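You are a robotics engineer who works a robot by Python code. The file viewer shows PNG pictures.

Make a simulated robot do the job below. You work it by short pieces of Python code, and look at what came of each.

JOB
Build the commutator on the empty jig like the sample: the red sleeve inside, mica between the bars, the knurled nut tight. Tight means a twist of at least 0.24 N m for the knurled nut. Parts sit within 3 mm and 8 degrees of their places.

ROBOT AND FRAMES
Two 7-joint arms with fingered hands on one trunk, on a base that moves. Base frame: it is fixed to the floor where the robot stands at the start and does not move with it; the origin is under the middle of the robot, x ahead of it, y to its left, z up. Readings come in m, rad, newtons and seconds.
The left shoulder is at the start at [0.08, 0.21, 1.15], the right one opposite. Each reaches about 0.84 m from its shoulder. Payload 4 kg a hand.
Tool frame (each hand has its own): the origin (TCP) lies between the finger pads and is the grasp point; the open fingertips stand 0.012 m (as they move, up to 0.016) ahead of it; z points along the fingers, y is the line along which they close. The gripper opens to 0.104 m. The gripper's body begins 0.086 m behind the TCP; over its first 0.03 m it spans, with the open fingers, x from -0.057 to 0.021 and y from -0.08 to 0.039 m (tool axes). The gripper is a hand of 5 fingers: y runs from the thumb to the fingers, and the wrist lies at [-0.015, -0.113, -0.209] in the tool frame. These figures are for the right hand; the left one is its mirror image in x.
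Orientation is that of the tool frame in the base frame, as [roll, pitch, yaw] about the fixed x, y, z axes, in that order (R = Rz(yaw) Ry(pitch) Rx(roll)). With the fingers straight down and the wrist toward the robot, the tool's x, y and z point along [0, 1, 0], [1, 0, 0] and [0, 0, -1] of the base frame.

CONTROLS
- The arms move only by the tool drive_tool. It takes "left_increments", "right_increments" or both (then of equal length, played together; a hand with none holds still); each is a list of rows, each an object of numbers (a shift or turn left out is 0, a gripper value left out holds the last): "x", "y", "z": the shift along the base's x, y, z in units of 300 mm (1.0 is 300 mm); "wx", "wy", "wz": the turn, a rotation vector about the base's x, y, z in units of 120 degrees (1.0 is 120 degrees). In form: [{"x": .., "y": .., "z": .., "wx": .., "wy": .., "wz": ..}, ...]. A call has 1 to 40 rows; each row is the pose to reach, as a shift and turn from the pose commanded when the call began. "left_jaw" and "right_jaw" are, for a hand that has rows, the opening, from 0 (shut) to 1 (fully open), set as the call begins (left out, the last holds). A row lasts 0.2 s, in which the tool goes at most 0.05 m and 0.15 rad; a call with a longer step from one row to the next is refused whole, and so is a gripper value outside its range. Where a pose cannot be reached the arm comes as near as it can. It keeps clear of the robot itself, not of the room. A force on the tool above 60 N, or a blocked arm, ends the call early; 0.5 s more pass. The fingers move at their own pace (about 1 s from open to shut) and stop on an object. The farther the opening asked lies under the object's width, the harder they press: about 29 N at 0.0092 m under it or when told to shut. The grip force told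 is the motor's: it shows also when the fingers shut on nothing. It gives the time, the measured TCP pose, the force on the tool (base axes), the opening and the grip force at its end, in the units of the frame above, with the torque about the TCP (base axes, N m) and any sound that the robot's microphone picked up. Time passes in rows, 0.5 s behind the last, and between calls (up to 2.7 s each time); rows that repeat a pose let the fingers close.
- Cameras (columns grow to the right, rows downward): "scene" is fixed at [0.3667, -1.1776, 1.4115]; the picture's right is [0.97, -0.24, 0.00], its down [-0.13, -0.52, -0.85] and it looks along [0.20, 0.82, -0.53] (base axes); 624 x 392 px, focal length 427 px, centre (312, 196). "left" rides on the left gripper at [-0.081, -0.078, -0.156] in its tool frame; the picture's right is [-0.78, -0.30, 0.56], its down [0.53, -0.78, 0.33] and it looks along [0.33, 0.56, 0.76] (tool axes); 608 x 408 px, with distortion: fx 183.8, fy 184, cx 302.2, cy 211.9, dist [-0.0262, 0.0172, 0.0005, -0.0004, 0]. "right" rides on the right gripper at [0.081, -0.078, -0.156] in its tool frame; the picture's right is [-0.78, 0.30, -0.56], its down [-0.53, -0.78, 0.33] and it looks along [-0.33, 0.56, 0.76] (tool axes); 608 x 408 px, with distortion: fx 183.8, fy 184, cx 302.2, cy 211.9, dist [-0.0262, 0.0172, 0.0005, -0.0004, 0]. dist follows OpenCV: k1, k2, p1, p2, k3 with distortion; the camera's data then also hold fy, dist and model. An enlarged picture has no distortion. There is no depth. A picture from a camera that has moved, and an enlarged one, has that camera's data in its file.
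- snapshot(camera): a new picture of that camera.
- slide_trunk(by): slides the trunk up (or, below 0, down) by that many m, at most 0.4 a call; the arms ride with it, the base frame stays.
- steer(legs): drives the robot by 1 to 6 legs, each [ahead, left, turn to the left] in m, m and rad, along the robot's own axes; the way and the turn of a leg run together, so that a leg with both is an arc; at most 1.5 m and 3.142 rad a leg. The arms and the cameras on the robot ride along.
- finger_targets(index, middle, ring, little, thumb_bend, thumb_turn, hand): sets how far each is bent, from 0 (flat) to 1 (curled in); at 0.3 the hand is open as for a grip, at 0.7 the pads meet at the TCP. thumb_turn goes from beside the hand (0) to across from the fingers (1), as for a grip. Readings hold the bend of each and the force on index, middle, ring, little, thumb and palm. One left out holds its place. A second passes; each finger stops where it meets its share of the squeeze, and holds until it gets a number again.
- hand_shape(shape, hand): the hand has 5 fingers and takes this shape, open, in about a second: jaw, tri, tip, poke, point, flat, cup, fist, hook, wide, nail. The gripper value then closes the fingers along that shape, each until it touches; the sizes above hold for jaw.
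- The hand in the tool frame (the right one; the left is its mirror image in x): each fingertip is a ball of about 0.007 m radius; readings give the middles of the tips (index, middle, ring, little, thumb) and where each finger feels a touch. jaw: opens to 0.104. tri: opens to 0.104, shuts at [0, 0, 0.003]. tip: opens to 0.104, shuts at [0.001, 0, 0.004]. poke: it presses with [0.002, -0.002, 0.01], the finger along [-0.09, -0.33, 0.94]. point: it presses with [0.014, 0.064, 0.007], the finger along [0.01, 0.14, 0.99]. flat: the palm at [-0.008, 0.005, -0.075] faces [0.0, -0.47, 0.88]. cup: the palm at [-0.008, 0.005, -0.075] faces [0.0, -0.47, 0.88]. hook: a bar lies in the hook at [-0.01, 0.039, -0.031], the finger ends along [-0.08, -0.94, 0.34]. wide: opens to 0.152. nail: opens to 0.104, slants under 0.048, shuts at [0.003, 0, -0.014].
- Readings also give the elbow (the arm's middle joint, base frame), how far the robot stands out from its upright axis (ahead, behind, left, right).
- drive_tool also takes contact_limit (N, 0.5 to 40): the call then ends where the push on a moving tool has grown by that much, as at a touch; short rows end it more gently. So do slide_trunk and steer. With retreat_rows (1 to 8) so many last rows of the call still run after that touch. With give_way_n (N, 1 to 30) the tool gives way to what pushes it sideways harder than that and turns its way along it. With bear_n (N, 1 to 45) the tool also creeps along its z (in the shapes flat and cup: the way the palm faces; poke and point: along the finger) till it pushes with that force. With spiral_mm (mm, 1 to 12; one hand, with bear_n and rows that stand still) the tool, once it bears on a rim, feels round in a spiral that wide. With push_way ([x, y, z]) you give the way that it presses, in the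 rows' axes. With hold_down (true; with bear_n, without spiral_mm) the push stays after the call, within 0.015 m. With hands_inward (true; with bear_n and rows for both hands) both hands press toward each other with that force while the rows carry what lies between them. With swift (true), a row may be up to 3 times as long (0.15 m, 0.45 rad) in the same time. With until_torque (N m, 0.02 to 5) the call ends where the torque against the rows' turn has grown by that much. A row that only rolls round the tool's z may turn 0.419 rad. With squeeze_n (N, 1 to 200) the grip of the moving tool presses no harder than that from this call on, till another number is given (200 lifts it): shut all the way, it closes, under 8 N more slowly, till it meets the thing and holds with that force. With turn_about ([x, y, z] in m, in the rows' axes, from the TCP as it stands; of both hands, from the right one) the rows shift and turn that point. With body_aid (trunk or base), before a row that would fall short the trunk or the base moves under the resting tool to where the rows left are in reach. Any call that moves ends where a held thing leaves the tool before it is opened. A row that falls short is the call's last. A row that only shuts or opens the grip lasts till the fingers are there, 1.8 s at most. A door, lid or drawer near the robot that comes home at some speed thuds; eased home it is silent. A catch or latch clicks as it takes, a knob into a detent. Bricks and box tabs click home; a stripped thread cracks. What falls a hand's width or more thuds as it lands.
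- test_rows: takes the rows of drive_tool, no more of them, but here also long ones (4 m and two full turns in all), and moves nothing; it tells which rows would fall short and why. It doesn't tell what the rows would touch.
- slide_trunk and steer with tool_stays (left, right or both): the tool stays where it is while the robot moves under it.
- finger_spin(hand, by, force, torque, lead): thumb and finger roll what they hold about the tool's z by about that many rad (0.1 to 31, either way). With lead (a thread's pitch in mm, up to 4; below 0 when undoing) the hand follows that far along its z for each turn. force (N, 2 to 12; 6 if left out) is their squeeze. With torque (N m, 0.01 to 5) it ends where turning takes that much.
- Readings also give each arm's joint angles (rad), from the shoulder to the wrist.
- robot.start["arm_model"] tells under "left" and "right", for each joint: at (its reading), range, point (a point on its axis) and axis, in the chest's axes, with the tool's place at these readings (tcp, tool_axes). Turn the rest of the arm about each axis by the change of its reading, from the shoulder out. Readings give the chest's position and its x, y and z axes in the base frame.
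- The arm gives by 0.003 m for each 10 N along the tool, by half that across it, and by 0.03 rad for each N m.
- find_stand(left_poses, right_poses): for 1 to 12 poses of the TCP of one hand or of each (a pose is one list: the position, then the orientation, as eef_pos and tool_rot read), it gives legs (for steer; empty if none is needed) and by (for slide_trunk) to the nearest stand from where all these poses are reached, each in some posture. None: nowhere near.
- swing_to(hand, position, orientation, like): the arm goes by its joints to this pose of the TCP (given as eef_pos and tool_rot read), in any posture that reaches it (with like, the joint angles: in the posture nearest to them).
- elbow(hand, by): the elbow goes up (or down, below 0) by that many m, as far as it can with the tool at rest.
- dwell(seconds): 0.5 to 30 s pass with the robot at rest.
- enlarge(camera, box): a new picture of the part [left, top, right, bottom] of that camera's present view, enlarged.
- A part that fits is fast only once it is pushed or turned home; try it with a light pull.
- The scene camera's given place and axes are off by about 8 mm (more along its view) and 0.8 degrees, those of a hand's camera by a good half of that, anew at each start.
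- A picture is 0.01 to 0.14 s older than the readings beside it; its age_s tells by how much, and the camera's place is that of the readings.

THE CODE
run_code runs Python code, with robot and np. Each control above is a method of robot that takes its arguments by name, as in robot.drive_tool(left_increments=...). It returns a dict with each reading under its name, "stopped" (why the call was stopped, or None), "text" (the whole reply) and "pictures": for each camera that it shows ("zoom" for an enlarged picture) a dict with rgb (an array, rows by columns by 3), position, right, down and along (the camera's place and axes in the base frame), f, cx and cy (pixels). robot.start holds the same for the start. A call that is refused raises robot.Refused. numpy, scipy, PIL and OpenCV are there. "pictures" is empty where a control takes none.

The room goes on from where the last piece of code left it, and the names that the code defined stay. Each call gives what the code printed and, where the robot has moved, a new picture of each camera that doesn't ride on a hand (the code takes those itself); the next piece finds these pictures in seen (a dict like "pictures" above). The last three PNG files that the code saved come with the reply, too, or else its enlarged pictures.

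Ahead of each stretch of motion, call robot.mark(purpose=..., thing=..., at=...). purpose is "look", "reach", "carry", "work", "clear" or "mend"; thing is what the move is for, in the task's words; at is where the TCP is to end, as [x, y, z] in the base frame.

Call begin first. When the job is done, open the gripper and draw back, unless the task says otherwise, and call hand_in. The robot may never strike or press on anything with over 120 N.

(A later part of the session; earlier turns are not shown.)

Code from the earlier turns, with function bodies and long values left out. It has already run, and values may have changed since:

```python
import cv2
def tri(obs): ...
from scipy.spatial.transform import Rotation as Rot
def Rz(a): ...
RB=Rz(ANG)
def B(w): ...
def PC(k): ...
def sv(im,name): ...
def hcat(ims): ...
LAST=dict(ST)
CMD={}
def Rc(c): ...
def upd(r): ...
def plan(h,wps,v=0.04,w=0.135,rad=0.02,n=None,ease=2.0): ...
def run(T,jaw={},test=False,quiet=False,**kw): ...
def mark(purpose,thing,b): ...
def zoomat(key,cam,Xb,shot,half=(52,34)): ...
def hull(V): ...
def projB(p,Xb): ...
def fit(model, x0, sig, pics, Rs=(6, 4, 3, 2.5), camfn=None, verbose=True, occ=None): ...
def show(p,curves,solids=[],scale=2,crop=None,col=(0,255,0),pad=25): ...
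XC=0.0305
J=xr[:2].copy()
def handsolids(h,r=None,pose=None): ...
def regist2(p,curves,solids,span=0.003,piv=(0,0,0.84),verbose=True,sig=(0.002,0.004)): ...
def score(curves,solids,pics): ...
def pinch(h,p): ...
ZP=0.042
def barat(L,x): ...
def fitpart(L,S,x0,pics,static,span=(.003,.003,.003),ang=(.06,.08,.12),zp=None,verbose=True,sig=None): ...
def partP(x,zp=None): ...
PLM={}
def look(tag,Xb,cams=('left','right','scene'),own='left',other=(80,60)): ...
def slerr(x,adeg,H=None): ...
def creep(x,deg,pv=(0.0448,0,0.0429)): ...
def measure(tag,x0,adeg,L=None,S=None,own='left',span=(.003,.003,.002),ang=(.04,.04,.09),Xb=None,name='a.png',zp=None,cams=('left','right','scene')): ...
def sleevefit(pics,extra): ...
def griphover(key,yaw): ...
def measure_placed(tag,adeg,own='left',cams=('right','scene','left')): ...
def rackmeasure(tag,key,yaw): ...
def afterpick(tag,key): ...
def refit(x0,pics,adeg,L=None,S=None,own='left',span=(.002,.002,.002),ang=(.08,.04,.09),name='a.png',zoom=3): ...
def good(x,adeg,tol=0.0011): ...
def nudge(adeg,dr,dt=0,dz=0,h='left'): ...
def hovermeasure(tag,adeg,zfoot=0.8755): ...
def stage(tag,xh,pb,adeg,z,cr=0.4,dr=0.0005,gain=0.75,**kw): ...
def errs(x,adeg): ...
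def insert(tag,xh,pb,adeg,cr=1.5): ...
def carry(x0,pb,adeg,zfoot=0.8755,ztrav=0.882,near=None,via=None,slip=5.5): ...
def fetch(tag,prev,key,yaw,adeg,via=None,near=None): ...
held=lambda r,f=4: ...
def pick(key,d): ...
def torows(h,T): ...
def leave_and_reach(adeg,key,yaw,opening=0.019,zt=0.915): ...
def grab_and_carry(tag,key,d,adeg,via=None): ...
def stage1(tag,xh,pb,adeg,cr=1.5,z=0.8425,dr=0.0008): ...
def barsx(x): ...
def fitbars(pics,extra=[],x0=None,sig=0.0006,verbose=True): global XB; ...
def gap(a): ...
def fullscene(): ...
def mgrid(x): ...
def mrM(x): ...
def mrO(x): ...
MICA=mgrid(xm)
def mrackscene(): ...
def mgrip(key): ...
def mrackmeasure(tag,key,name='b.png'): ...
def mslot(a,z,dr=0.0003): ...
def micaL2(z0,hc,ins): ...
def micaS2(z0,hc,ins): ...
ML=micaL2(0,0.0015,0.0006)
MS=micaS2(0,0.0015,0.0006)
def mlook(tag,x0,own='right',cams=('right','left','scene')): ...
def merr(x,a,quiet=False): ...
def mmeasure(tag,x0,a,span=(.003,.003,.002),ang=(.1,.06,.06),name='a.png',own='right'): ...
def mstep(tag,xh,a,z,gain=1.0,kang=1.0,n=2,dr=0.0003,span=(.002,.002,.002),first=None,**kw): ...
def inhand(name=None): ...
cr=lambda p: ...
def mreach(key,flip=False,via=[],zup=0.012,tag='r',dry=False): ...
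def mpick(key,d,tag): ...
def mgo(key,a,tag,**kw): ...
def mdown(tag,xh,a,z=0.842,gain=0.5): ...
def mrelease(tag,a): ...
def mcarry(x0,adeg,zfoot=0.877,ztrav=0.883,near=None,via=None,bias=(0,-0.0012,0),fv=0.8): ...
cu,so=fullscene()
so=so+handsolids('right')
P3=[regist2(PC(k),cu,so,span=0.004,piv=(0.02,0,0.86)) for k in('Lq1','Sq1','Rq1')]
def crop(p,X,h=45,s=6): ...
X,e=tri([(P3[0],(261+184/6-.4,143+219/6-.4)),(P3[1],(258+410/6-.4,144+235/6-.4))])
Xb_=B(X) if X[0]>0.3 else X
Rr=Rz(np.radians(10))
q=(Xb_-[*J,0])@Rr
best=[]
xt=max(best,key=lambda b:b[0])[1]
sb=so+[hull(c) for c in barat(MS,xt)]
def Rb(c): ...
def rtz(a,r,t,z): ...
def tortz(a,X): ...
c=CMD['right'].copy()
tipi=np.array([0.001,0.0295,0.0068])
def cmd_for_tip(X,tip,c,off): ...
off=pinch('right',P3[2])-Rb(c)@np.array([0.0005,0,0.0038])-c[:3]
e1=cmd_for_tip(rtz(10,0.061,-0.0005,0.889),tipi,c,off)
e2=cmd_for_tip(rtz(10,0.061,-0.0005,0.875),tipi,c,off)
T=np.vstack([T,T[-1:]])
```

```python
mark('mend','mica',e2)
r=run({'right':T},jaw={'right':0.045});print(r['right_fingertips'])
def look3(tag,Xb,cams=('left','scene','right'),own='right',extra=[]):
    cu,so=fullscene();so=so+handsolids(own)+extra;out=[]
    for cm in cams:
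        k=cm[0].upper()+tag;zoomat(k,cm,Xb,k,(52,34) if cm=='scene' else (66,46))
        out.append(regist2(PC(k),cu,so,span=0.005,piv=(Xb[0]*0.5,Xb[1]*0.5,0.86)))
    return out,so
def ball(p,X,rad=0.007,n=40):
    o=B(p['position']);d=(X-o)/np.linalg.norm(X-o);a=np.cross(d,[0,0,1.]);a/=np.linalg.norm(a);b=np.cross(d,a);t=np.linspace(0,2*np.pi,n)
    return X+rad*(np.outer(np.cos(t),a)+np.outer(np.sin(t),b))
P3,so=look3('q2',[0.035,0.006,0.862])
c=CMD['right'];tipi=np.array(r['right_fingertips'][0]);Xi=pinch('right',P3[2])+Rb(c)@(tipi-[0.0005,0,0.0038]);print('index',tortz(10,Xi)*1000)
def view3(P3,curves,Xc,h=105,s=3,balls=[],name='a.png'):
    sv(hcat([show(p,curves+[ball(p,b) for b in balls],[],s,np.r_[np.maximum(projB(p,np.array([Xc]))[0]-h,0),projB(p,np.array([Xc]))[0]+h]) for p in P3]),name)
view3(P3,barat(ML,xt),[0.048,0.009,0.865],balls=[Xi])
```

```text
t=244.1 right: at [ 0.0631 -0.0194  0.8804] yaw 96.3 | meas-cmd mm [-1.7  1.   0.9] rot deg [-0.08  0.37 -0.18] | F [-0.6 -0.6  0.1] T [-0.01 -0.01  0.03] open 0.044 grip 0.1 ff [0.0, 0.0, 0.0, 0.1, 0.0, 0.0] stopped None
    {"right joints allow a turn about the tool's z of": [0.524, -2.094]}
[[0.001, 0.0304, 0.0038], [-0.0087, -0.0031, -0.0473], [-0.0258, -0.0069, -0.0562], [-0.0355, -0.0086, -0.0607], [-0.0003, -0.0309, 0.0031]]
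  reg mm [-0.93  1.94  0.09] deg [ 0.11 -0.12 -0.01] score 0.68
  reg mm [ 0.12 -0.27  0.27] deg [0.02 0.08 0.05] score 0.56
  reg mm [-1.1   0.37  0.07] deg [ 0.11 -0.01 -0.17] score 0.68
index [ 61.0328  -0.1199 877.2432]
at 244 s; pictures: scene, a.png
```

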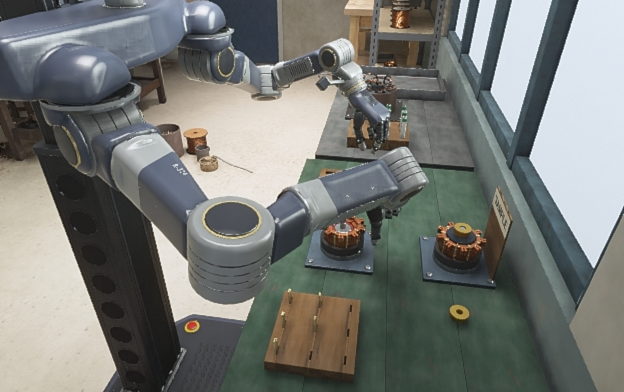

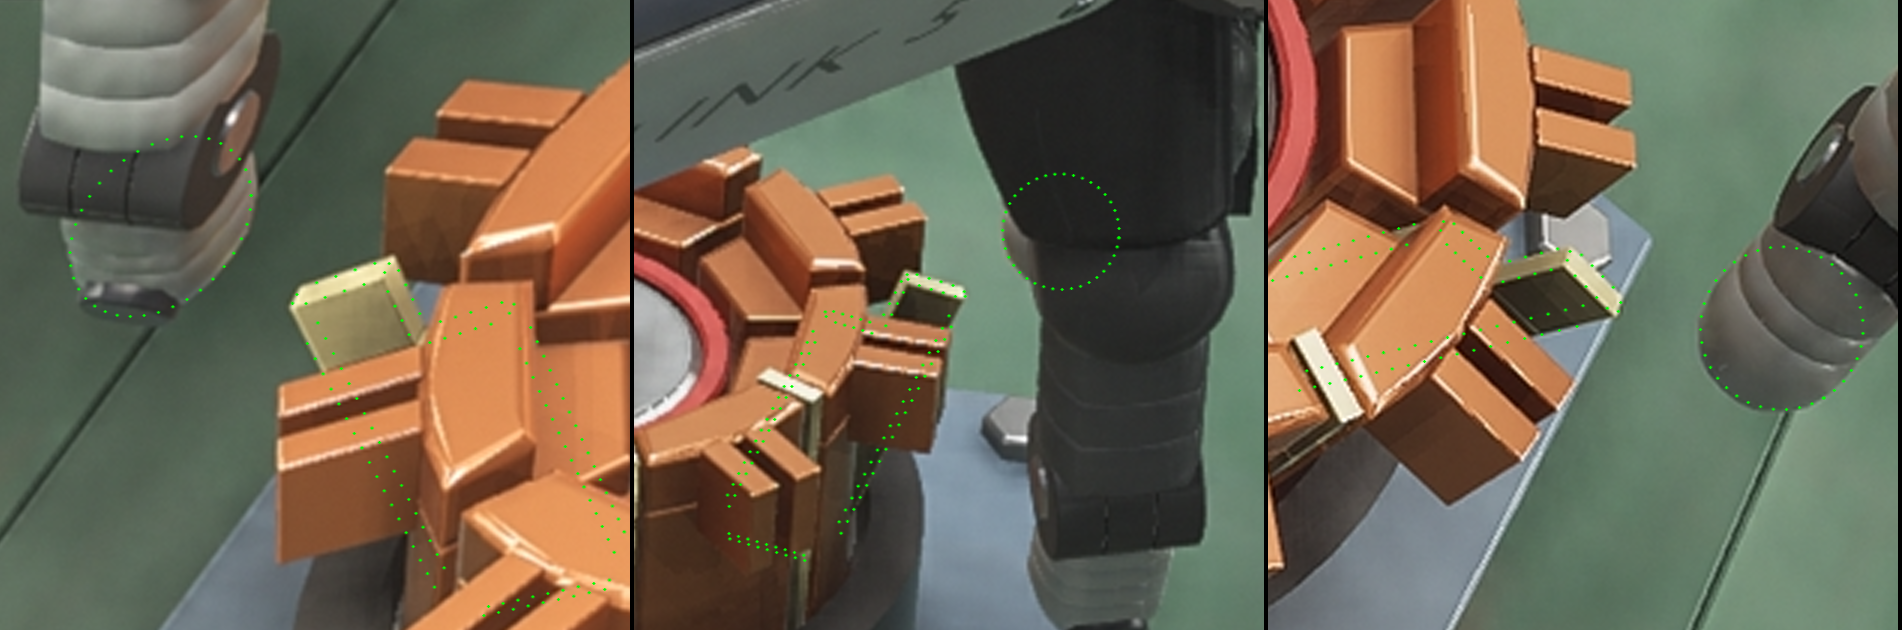

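```python
c=CMD['right'].copy();T=[]
for rr,zz in[(0.0595,0.8715),(0.056,0.8706),(0.052,0.8714),(0.0485,0.8724),(0.0456,0.8732),(0.0456,0.8732)]:
    e=c.copy();e[:3]+=rtz(10,rr,0,zz)-Xi;T.append(e)
mark('mend','mica',T[-1])
r=run({'right':np.array(T)},contact_limit=2)
P3,so=look3('q3',[0.03,0.006,0.862])
c=CMD['right'];tipi=np.array(r['right_fingertips'][0]);Xi=pinch('right',P3[2])+Rb(c)@(tipi-[0.0005,0,0.0038]);print('index',tortz(10,Xi)*1000)
view3(P3,barat(ML,mslot(10,0.8265,0)),[0.038,0.009,0.865],balls=[Xi])
```

```text
t=245.6 right: at [ 0.0476 -0.0207  0.8771] yaw 96.3 | meas-cmd mm [-2.1  2.3  1.6] rot deg [-0.08  0.37 -0.18] | F [ 0.4  0.1 -0.1] T [ 0.05  0.   -0.02] open 0.044 grip 0.1 ff [0.0, 0.0, 0.0, 0.0, 0.0, 0.1] stopped None
    {"right joints allow a turn about the tool's z of": [0.524, -2.269]}
  reg mm [-0.91  1.89  0.11] deg [ 0.09 -0.13 -0.03] score 0.67
  reg mm [ 0.14  0.54 -0.33] deg [-0.03  0.03 -0.01] score 0.57
  reg mm [ 0.43  0.19 -0.71] deg [ 0.11 -0.06 -0.11] score 0.67
index [ 45.3566   0.5576 873.7151]
at 246 s; pictures: scene, a.png
```

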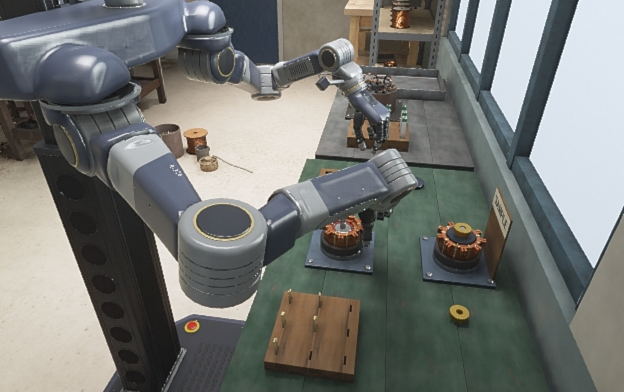

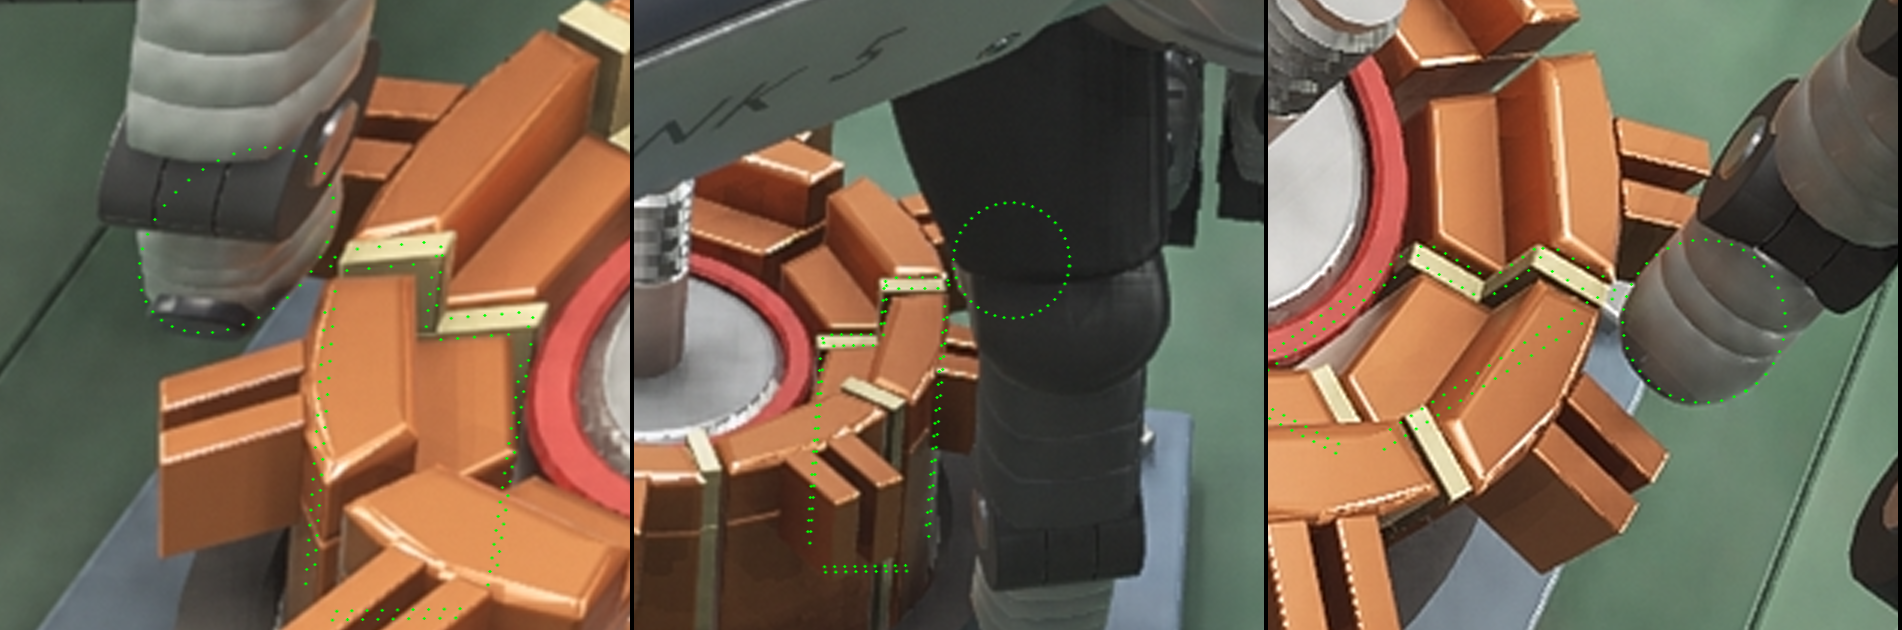

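```python
x=fitpart(ML,MS,mslot(10,0.8265,0),P3,so,span=(.002,.002,.002),ang=(.06,.04,.04),sig=[.001,.001,.001,.03,.02,.02]);merr(x,10)
PLM[10]=mslot(10,0.8265,-0.0003)
fitbars(P3,handsolids('right'),sig=0.0004)
key=(0,0)
d,p=mreach(key,tag='m5a',zup=0.022)
if np.abs(d[:2]).max()<0.003:
    r=mpick(key,d*[0.6,0.6,1]+[0,0,0.0006],'m5')
```

```text
part [0.0296 0.0063 0.8267] yaw 9.7 tilt rad/tan -0.8 -0.2 sd [0.08 0.09 0.09] [1.1 0.9 0.4] score [np.float64(0.75), np.float64(0.86), np.float64(0.92)]
  gap 10: foot dr -0.50 dt -1.20 z 0.8267 | top dr -0.65 dt -0.59 | dyaw -1.3
  fit [(549, 0.49), (530, 0.49), (735, 0.51)]
  bars dr [ 0.   0.2  0.   0.3  0.1 -0.1  0.7 -0.5  0.3] 
       dt [ 0.3  0.3  0.3 -0.1 -0.4 -0.3  0.   0.1 -0.2] 
     dyaw [-0.   0.2 -0.9  1.1 -1.   2.   0.3  1.2  3.4] z 0.8213
  gaps {10: (np.float64(0.28), np.float64(3.43)), 50: (np.float64(0.35), np.float64(3.43)), 90: (np.float64(0.2), np.float64(3.21)), 130: (np.float64(0.13), np.float64(2.96)), 170: (np.float64(-0.26), np.float64(2.88)), 210: (np.float64(-0.4), np.float64(3.24)), 250: (np.float64(0.17), np.float64(3.54)), 290: (np.float64(-0.19), np.float64(3.31)), 330: (np.float64(0.04), np.float64(2.58))}
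t=249.0 right: at [-0.0225 -0.2434  0.869 ] yaw -6.2 | meas-cmd mm [-1.5  0.4  2.1] rot deg [-0.05  0.06 -0.03] | F [-0.1  0.7 -0.2] T [-0.    0.03 -0.01] open 0.044 grip 0.0 ff [0.0, 0.0, 0.0, 0.0, 0.0, 0.1] stopped None
    {"right joints allow a turn about the tool's z of": [1.571, -0.524]}
  reg mm [ 0.38  1.17 -1.28] deg [-0.03 -0.05  0.12] score 0.87
  to go mm [ -0.2  -0.5 -16.7] pinch-cmd [-0.6  2.1 -4.1]
  reg mm [-1.11  2.43 -1.29] deg [-0.03  0.    0.05] score 0.87
  to go mm [ 0.  -0.8 -1.1] pinch-cmd [-0.8  2.7 -3.5]
t=250.7 right: at [-0.0221 -0.2437  0.8517] yaw -6.0 | meas-cmd mm [-1.   1.1  1.8] rot deg [-0.05 -0.04 -0.16] | F [-0.3 -0.2  0.3] T [ 0.02 -0.    0.01] open 0.0159 grip 0.1 ff [0.0, 0.0, 0.0, 0.0, 0.1, 0.1] stopped None
    {"right joints allow a turn about the tool's z of": [0.873, -0.524]}
  reg mm [-1.33  1.08 -0.38] deg [-0.07 -0.02 -0.03] score 0.87
  to go [-0.   1.  -0.1]
at 251 s; pictures: scene, b.png
```

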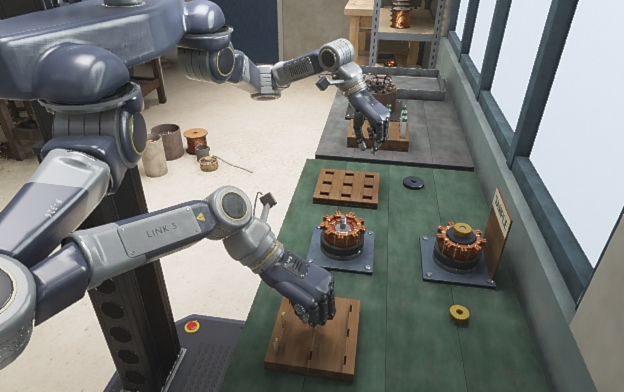

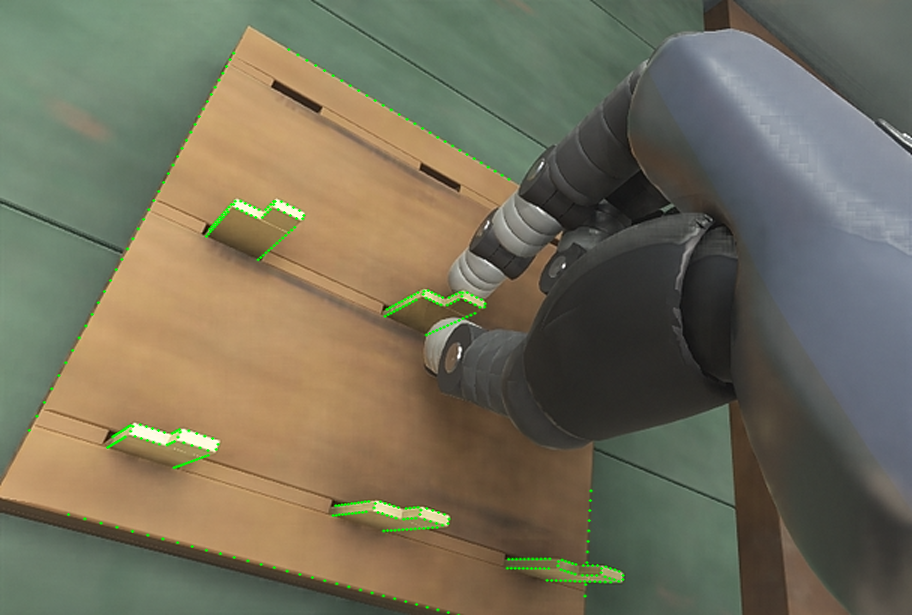

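```python
r=robot.snapshot(camera='right');print({k:v for k,v in r.items() if k in('t','right_opening','right_finger forces','right_touch','right_fingertips','right_grasp_force')})
if 'right_opening' in r:upd(r)
d,p=mrackmeasure('m5c2',key)
```

```text
{}
  reg mm [-1.32  1.08 -0.39] deg [-0.07 -0.02 -0.03] score 0.87
  to go mm [-0.   1.  -0.1] pinch-cmd [-0.7  1.5 -3.7]
at 251 s; pictures: b.png
```

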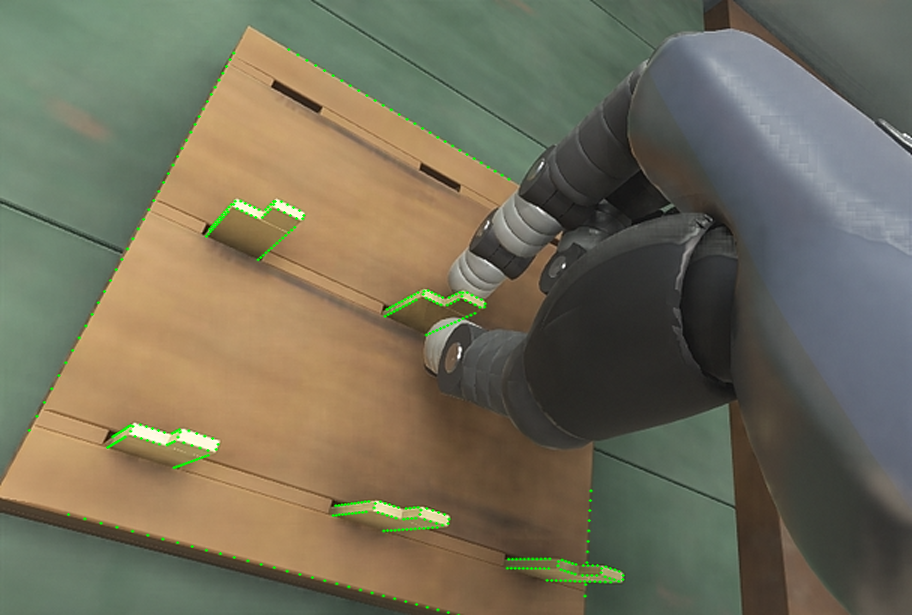

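```python
r=run({'right':CMD['right'][None]},jaw={'right':0},squeeze_n=5)
if r.get('right_touch') and r['right_touch'][0] is not None and r['right_touch'][4] is not None:
    xh,pics=mgo(key,50,'m5d',via=(0.042,-0.005),fv=0.85,bias=(0.0005,-0.0008,0),near=np.radians(134))
```

```text
t=251.8 right: at [-0.0217 -0.2438  0.8519] yaw -6.0 | meas-cmd mm [-0.6  1.   2. ] rot deg [-0.17 -0.04 -0.16] | F [ 1.2  0.2 -0.2] T [ 0.01  0.01 -0.03] open 0.0001 grip 4.7 ff [5.9, 0.0, 0.0, 0.0, 4.7, 0.0] stopped None
    {'left_mean force': [0.09, -0.45, -0.01], 'right_mean force': [0.59, -0.08, -0.17], 'right_touch': [[0.0015, -0.001, 0.004], None, None, None, [0.0003, -0.0031, 0.0034]], "right joints allow a turn about the tool's z of": [0.873, -0.524]}
  rows 21 stud clearance mm 12.6
t=257.2 right: at [0.0217 0.0246 0.9209] yaw 133.8 | meas-cmd mm [-0.3 -0.8  0.6] rot deg [-0.11  0.05  0.05] | F [-0.1  0.2  0.4] T [-0.03 -0.01 -0.02] open 0.0001 grip 5.0 ff [6.6, 0.0, 0.0, 0.0, 6.5, 0.0] stopped None
    {'right_touch': [[0.0006, -0.0034, 0.0038], None, None, None, [0.001, -0.0042, 0.0033]], "right joints allow a turn about the tool's z of": [1.396, -1.571]}
  reg Rm5d [ 0.7 -1.9 -2.3] 0.67;  reg Lm5d [-0.9  2.   0.2] 0.65;  reg Sm5d [ 0.1  0.5 -0.4] 0.75;
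  part [0.0222 0.0196 0.8761] yaw 53.7 tilt rad/tan 7.4 -0.5 sd [0.12 0.15 0.13] [0.6 0.3 0.3] score [np.float64(0.82), np.float64(0.81), np.float64(0.65)]
  gap 50: foot dr -2.28 dt -0.14 z 0.8764 | top dr -2.33 dt -5.58 | dyaw 3.6
  pinch in mica [35.8  4.2 39. ]
at 257 s; pictures: scene, a.png
```

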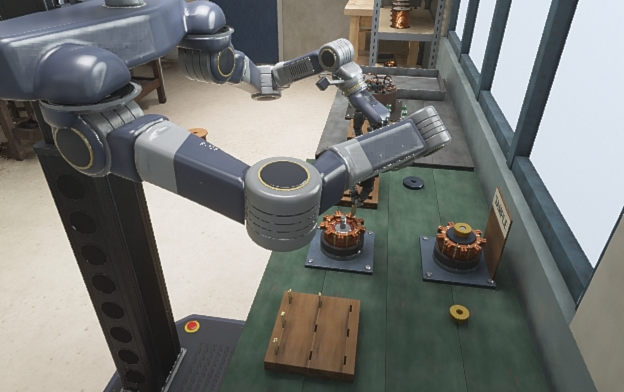

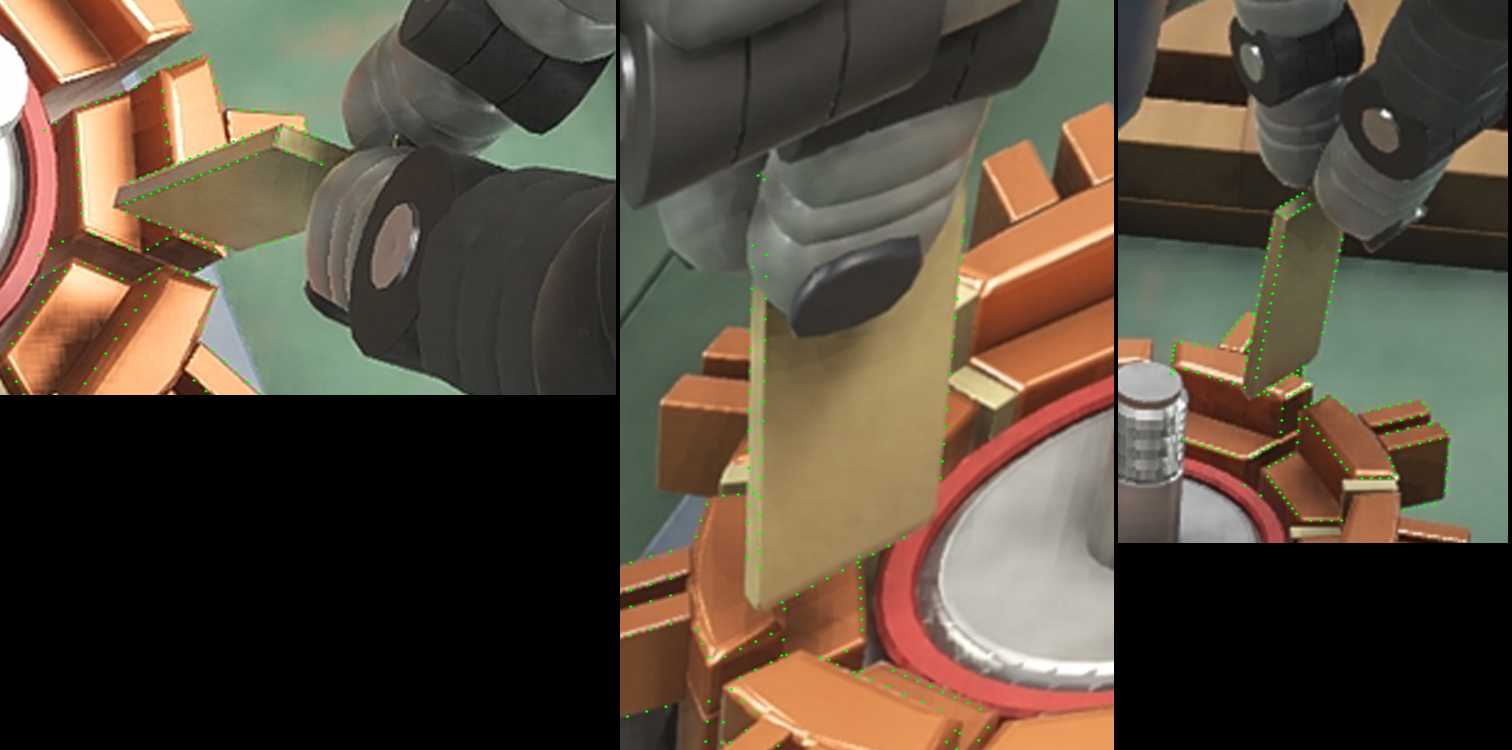

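```python
xh,pics=mstep('m5e',xh,50,0.8735,gain=0.9,kang=1.0,n=2,dr=0.0,span=(.003,.003,.002));print(np.degrees(CMD['right'][3:]))
```

```text
t=258.2 right: at [0.0177 0.0309 0.917 ] yaw 130.1 | meas-cmd mm [-1.8  0.2  0. ] rot deg [0.23 0.22 0.17] | F [ 0.   1.4 -0.2] T [ 0.01 -0.01 -0.01] open 0.0001 grip 4.9 ff [7.7, 0.0, 0.0, 0.1, 7.7, 0.0] stopped None
    {'right_touch': [[0.0014, -0.0028, 0.0021], None, None, None, [0.0011, -0.0044, 0.0031]], "right joints allow a turn about the tool's z of": [1.222, -1.745]}
  reg Rm5e [-0.1 -1.   0. ] 0.64;  reg Lm5e [-0.9  1.8  0.1] 0.66;  reg Sm5e [ 0.1  0.2 -0.1] 0.74;
  part [0.0188 0.0256 0.8734] yaw 49.8 tilt rad/tan -0.9 -0.1 sd [0.13 0.25 0.17] [0.6 0.3 0.4] score [np.float64(0.74), np.float64(0.82), np.float64(0.81)]
  gap 50: foot dr 0.22 dt 0.27 z 0.8734 | top dr 0.14 dt 0.90 | dyaw -0.2
  pinch in mica [35.7  3.5 39.2]
[130.2692   1.0075  -0.73  ]
at 258 s; pictures: scene, a.png
```

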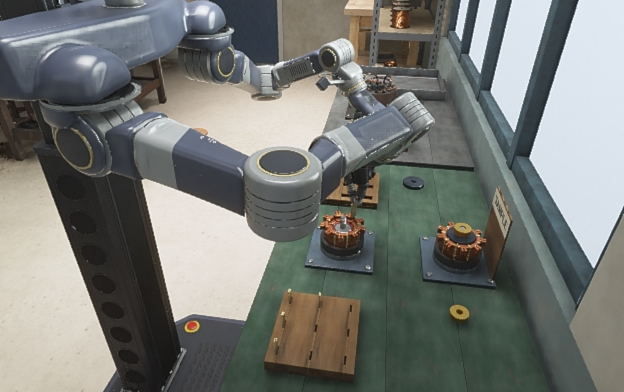

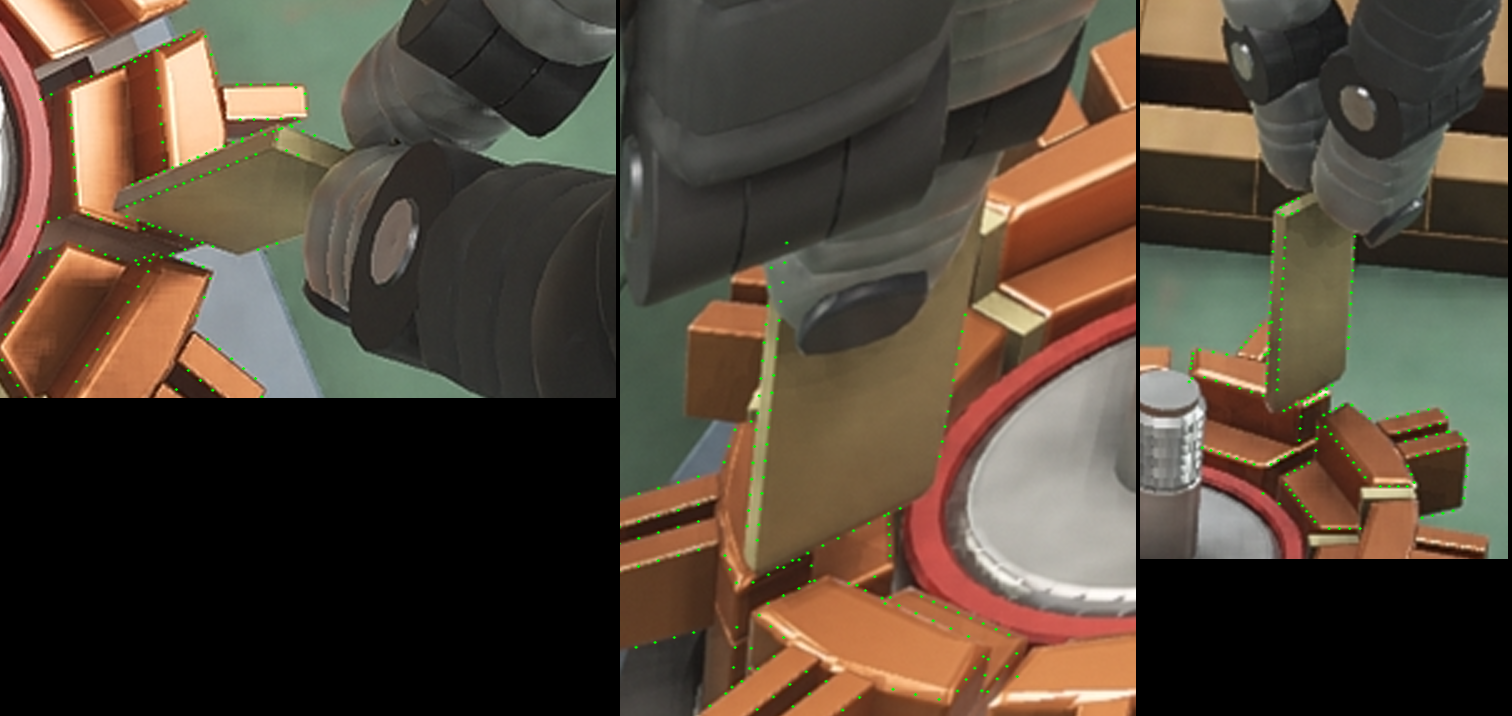

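```python
xh,pics=mstep('m5f',xh,50,0.8625,gain=0.7,kang=0.5,first=0.001,n=2,dr=0.0,contact_limit=2.5)
f,t,dy=merr(xh,50,True)
def mdown(tag,xh,a,z=0.842,gain=0.7,dr=-0.0003):
    return mstep(tag,xh,a,z,gain=gain,kang=0.5,n=4,dr=dr,contact_limit=2.5)
if not LAST['stopped'] and xh[2]<0.8645 and abs(f[1])<0.001 and abs(t[1])<0.0015 and -0.001<f[0]<0.0015:
    xh,pics=mdown('m5g',xh,50,z=0.8415)
```

```text
t=259.4 right: at [0.0176 0.0309 0.9082] yaw 130.2 | meas-cmd mm [-2.2  0.6  2.1] rot deg [ 0.14 -0.14  0.22] | F [-0.1  0.4 -0.2] T [ 0.01  0.01 -0.01] open 0.0001 grip 5.4 ff [7.7, 0.1, 0.1, 0.0, 7.7, 0.1] stopped None
    {'right_touch': [[0.0012, -0.0026, 0.003], None, None, None, [0.0006, -0.0046, 0.0036]], "right joints allow a turn about the tool's z of": [1.047, -1.745]}
  reg Rm5f [ 1.1 -0.8  1.2] 0.63;  reg Lm5f [-0.9  1.8 -0.1] 0.67;  reg Sm5f [ 0.1  0.2 -0.2] 0.75;
  part [0.0182 0.0246 0.8631] yaw 49.8 tilt rad/tan -0.2 -0.6 sd [0.13 0.25 0.23] [0.6 0.3 0.4] score [np.float64(0.76), np.float64(0.8), np.float64(0.76)]
  gap 50: foot dr -0.66 dt 0.51 z 0.8631 | top dr -1.09 dt 0.69 | dyaw -0.3
  pinch in mica [35.8  3.6 39.3]
t=260.9 right: at [0.0193 0.0318 0.8872] yaw 130.2 | meas-cmd mm [-1.   1.5  2.7] rot deg [-0.03  0.01  0.35] | F [ 0.9  0.4 -0.5] T [ 0.06  0.02 -0.01] open 0.0001 grip 5.3 ff [7.6, 0.1, 0.1, 0.1, 7.8, 0.0] stopped None
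    {'right_touch': [[0.0013, -0.0036, 0.0028], None, None, None, [0.0019, -0.0051, 0.0026]], "right joints allow a turn about the tool's z of": [1.047, -1.745]}
  reg Rm5g [ 0.1 -0.7  0.3] 0.61;  reg Lm5g [-0.8  1.4 -0.3] 0.68;  reg Sm5g [ 0.1  0.7 -0.5] 0.74;
  part [0.0192 0.0244 0.8416] yaw 44.8 tilt rad/tan 2.9 -3.0 sd [0.19 0.37 0.37] [1.2 0.9 0.9] score [np.float64(0.84), np.float64(0.54), np.float64(0.8)]
  gap 50: foot dr 1.79 dt 1.83 z 0.8417 | top dr -0.56 dt -0.11 | dyaw -5.3
  pinch in mica [35.4  4.9 38.2]
at 261 s; pictures: scene, a.png
```

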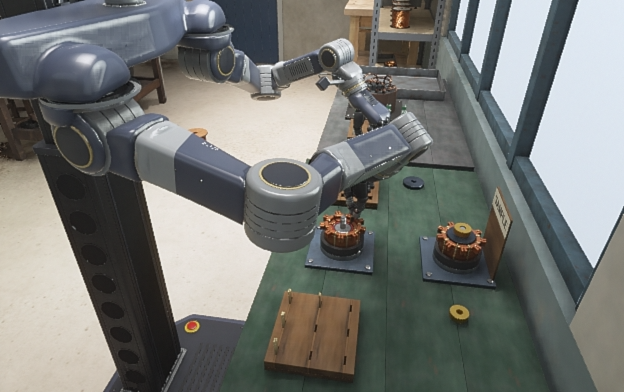

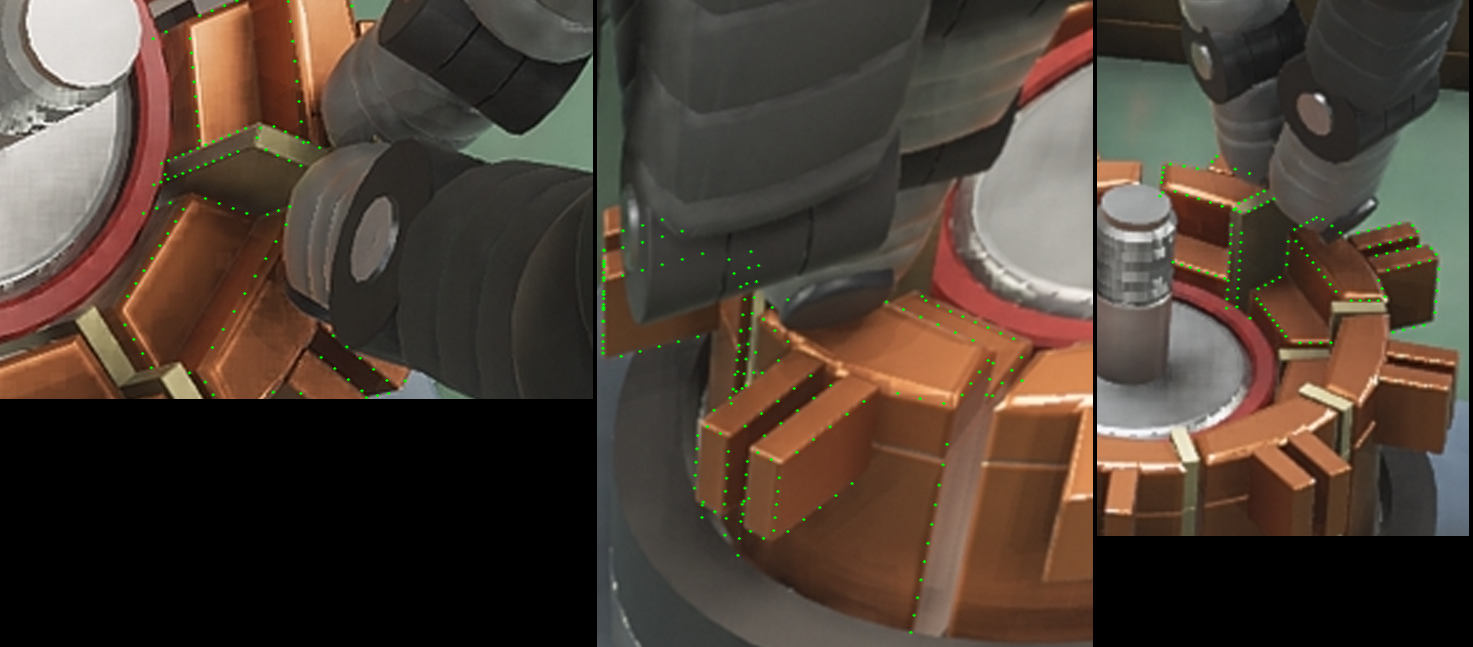

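```python
def mrelease(tag,a):
    c=CMD['right'].copy()
    mark('clear','mica',c)
    r=run({'right':np.array([c])},jaw={'right':0.014},quiet=True)
    x,pics=mmeasure(tag,mslot(a,0.8265,-0.0003),a,span=(.002,.002,.004),ang=(.04,.03,.03),name='b.png');print(r['right_opening'],r['right_finger forces'])
    return x,pics
xh,pics=mrelease('m5h',50)
```

```text
reg Rm5h [ 0.2 -0.7  0.1] 0.61;  reg Lm5h [-0.8  1.5 -0.4] 0.69;  reg Sm5h [ 0.   0.7 -0.5] 0.74;
  part [0.0192 0.0243 0.8268] yaw 48.6 tilt rad/tan -0.7 0.3 sd [0.1  0.27 0.32] [1.5 1.3 0.7] score [np.float64(0.89), np.float64(0.68), np.float64(0.9)]
  gap 50: foot dr -0.92 dt -0.73 z 0.8268 | top dr -0.67 dt -0.22 | dyaw -1.5
0.0147 [0.0, 0.0, 0.1, 0.0, 0.0, 0.1]
at 262 s; pictures: scene, b.png
```

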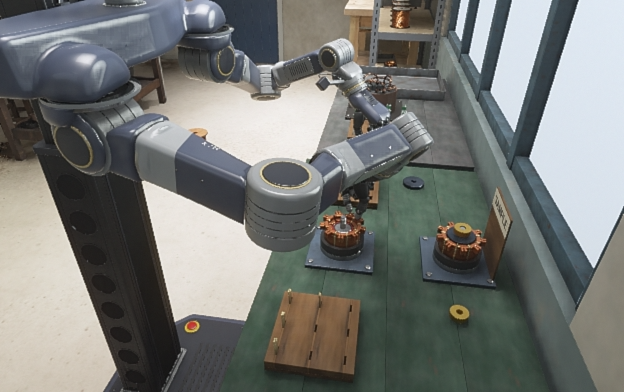

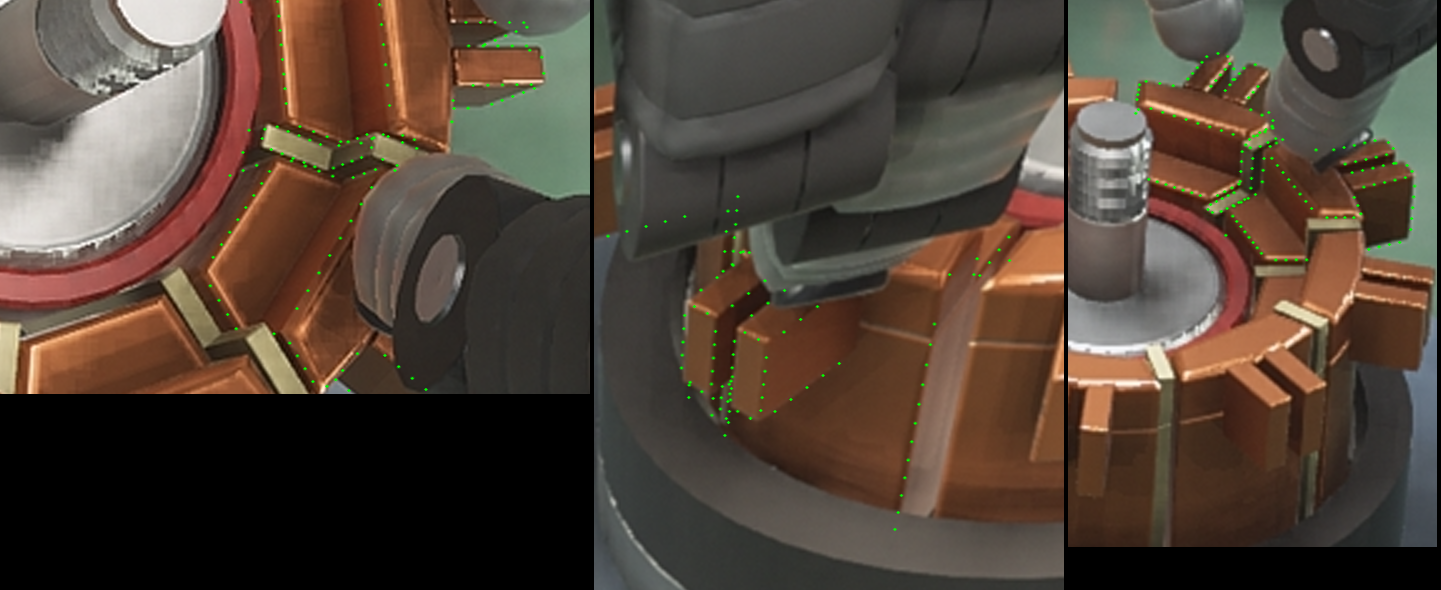

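```python
PLM[50]=mslot(50,0.8265,-0.0005)
fitbars(pics,handsolids('right'),sig=0.0004)
key=(0,1)
def mreach(key,flip=False,via=[],zup=0.012,tag='r',dry=False,tx=-5.0,dyaw=0):
    c=CMD['right'].copy();yaw=MICA[key][3]%(2*np.pi)-np.radians(276.2-dyaw)+(np.pi if flip else 0)
    gp=mgrip(key);off=Rz(yaw)@np.array([-0.0003,0,-0.004])+[-0.0003,0.0015,0]
    e=np.r_[gp-off+[0,0,0.016],yaw,np.radians(tx),0]
    zt=max(c[2]+zup,0.897)
    wp=[[c[0],c[1],zt,*c[3:]]]+[list(v) for v in via]+[[e[0],e[1],max(e[2]+0.02,0.89),*e[3:]],e]
    T=plan('right',wp,v=0.04,w=0.145,rad=[0.010]+[0.03]*len(via)+[0.018])
    T=np.vstack([T,T[-1:]]);dm=1
    TT=np.vstack([c[None],T])
    for k in range(len(T)):
        for f in np.linspace(0,1,6):
            t=TT[k]*(1-f)+TT[k+1]*f
            for tip in([0,.0145,.004],[0,-.0145,.004],[-0.009,.022,-.02],[-0.026,.022,-.026]):
                P=t[:3]+[0,.0015,0]+Rb(t)@tip
                dm=min(dm,np.hypot(max(np.linalg.norm(P[:2]-J)-0.006,0),max(P[2]-0.8885,0))-0.0095)
    print('  rows',len(T),'stud clearance mm',round(dm*1000,1))
    tr=run({'right':T},test=True)
    if tr!=['every row is in reach'] or dry or dm<0.005:print(tr,T.round(4));return None,None
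    mark('reach','mica',e-[0,0,0.016,0,0,0])
    r=run({'right':T})
    return mrackmeasure(tag,key)
d,p=mreach(key,flip=True,zup=0.031,via=[[0.005,-0.03,0.915,np.radians(143),np.radians(-1),0]],tag='m6a')
```

```text
fit [(788, 0.6), (336, 0.5), (764, 0.47)]
  bars dr [-0.1  0.2  0.   0.4  0.1 -0.1  0.7 -0.5  0.3] 
       dt [ 0.5  0.3  0.2 -0.1 -0.4 -0.3 -0.1  0.1 -0.4] 
     dyaw [-0.5  0.3 -0.6  1.1 -1.1  2.3  1.1  0.9  4.4] z 0.8213
  gaps {10: (np.float64(0.28), np.float64(3.55)), 50: (np.float64(0.46), np.float64(3.21)), 90: (np.float64(0.21), np.float64(3.2)), 130: (np.float64(0.09), np.float64(3.02)), 170: (np.float64(-0.29), np.float64(2.89)), 210: (np.float64(-0.39), np.float64(3.21)), 250: (np.float64(0.09), np.float64(3.25)), 290: (np.float64(-0.19), np.float64(3.39)), 330: (np.float64(-0.09), np.float64(2.41))}
  rows 9 stud clearance mm 12.6
t=265.4 right: at [-0.0226 -0.1868  0.8658] yaw 174.0 | meas-cmd mm [-0.8  1.9 -0.3] rot deg [-0.13  0.02 -0.19] | F [ 0.3 -0.4  0.3] T [ 0.    0.02 -0.03] open 0.0146 grip 0.1 ff [0.0, 0.0, 0.0, 0.0, 0.1, 0.1] stopped None
    {"right joints allow a turn about the tool's z of": [1.745, -0.873]}
  reg mm [ 1.96 -0.77  0.02] deg [0.07 0.05 0.03] score 0.85
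  to go mm [  0.9  -1.1 -15.5] pinch-cmd [-0.9  2.6 -4.5]
at 265 s; pictures: scene, b.png
```

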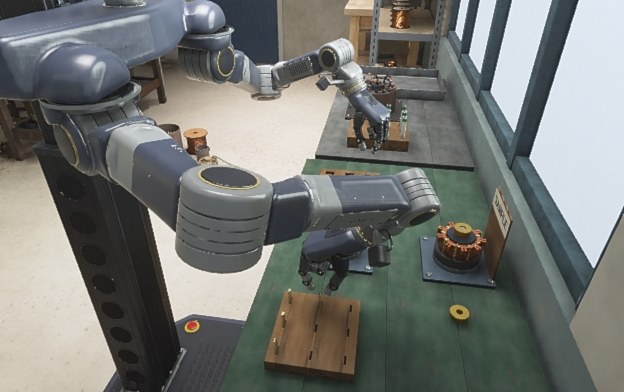

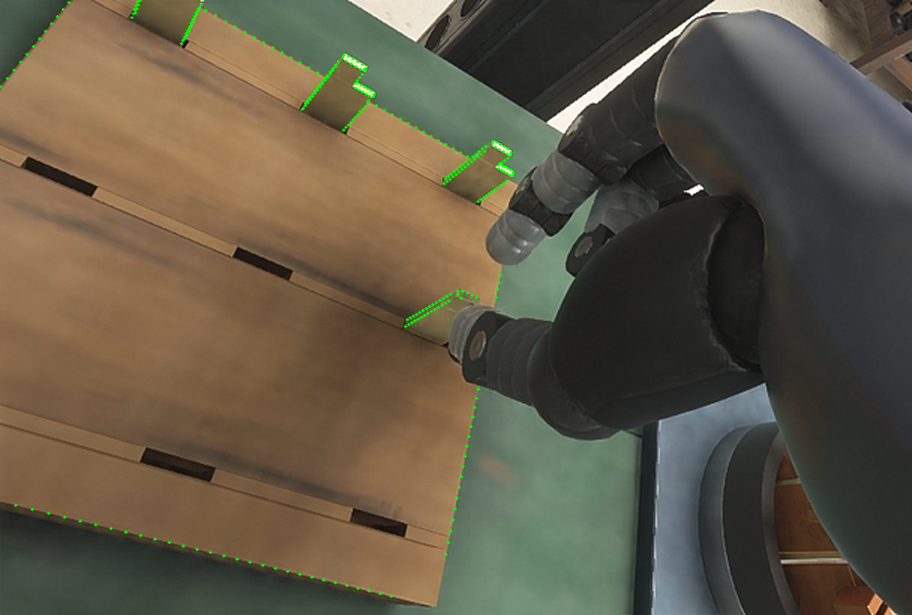

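```python
def mpick(key,d,tag):
    c=CMD['right'].copy();e=c.copy();e[:3]+=d
    m=c+(e-c)*[1,1,0.55,1,1,1]
    r=run({'right':np.array([m,e,e])},quiet=True)
    d2,p=mrackmeasure(tag+'b',key,name=None)
    if np.abs(d2).max()>0.003:print('off, not closing');return None
    e=CMD['right'].copy();d2=d2+[0,0,0.0004]
    e[:3]+=np.where(np.abs(d2)>0.0009,d2*0.65,0)
    r=run({'right':np.array([e,e])},jaw={'right':0},squeeze_n=5)
    mrackmeasure(tag+'c',key);return r
held=lambda r:r is not None and r.get('right_touch') and r['right_touch'][0] is not None and r['right_touch'][4] is not None
r=mpick(key,d*[0.7,0.7,1]+[0,0,0.0003],'m6')
if held(r):xh,pics=mgo(key,210,'m6d',bias=(0,0,0),near=np.radians(114))
```

```text
reg mm [ 1.62 -0.37 -0.43] deg [ 0.03  0.06 -0.03] score 0.85
  to go mm [ 0.5 -0.4  0.2] pinch-cmd [-1.1  2.7 -5.1]
t=267.4 right: at [-0.0223 -0.1882  0.8514] yaw 174.0 | meas-cmd mm [-1.1  1.3  0.5] rot deg [-0.13  0.02 -0.19] | F [-0.   0.9  0. ] T [ 0.01  0.03 -0.01] open 0.0002 grip 5.4 ff [5.1, 0.1, 0.0, 0.0, 5.3, 0.0] stopped None
    {'left_mean force': [0.13, 0.05, -0.09], 'right_mean force': [0.15, 0.18, 0.32], 'right_touch': [[0.0001, 0.0011, 0.0043], None, None, None, [0.0009, -0.0008, 0.0037]], "right joints allow a turn about the tool's z of": [1.92, -0.873]}
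  reg mm [ 1.63 -0.41 -0.45] deg [ 0.06  0.07 -0.05] score 0.88
  to go mm [ 0.4 -0.3 -0.1] pinch-cmd [-1.   2.5 -4.7]
  rows 12 stud clearance mm 16.2
t=270.2 right: at [-0.0312 -0.0191  0.9243] yaw 114.3 | meas-cmd mm [-1.9 -0.8  3. ] rot deg [-0.08  0.29 -0.07] | F [-1.1  0.1  0.1] T [ 0.    0.   -0.01] open 0.0002 grip 5.4 ff [5.4, 0.0, 0.0, 0.0, 5.3, 0.0] stopped None
    {'right_touch': [[0.0021, 0.0005, 0.0044], None, None, None, [-0.0002, -0.0012, 0.0044]], "right joints allow a turn about the tool's z of": [0.349, -2.269]}
  reg Rm6d [ 0.8 -1.2 -1.3] 0.72;  reg Lm6d [-0.9  1.8 -0.2] 0.6;  reg Sm6d [ 0.1  0.5 -0.4] 0.74;
  part [-0.0282 -0.0161  0.8785] yaw 213.2 tilt rad/tan 0.6 -0.5 sd [0.15 0.56 0.15] [0.8 0.7 0.5] score [np.float64(0.81), np.float64(0.69), np.float64(0.75)]
  gap 210: foot dr 3.06 dt 1.83 z 0.8785 | top dr 2.71 dt 1.37 | dyaw 2.8
  pinch in mica [32.7 -0.7 39.7]
at 270 s; pictures: scene, b.png, a.png
```

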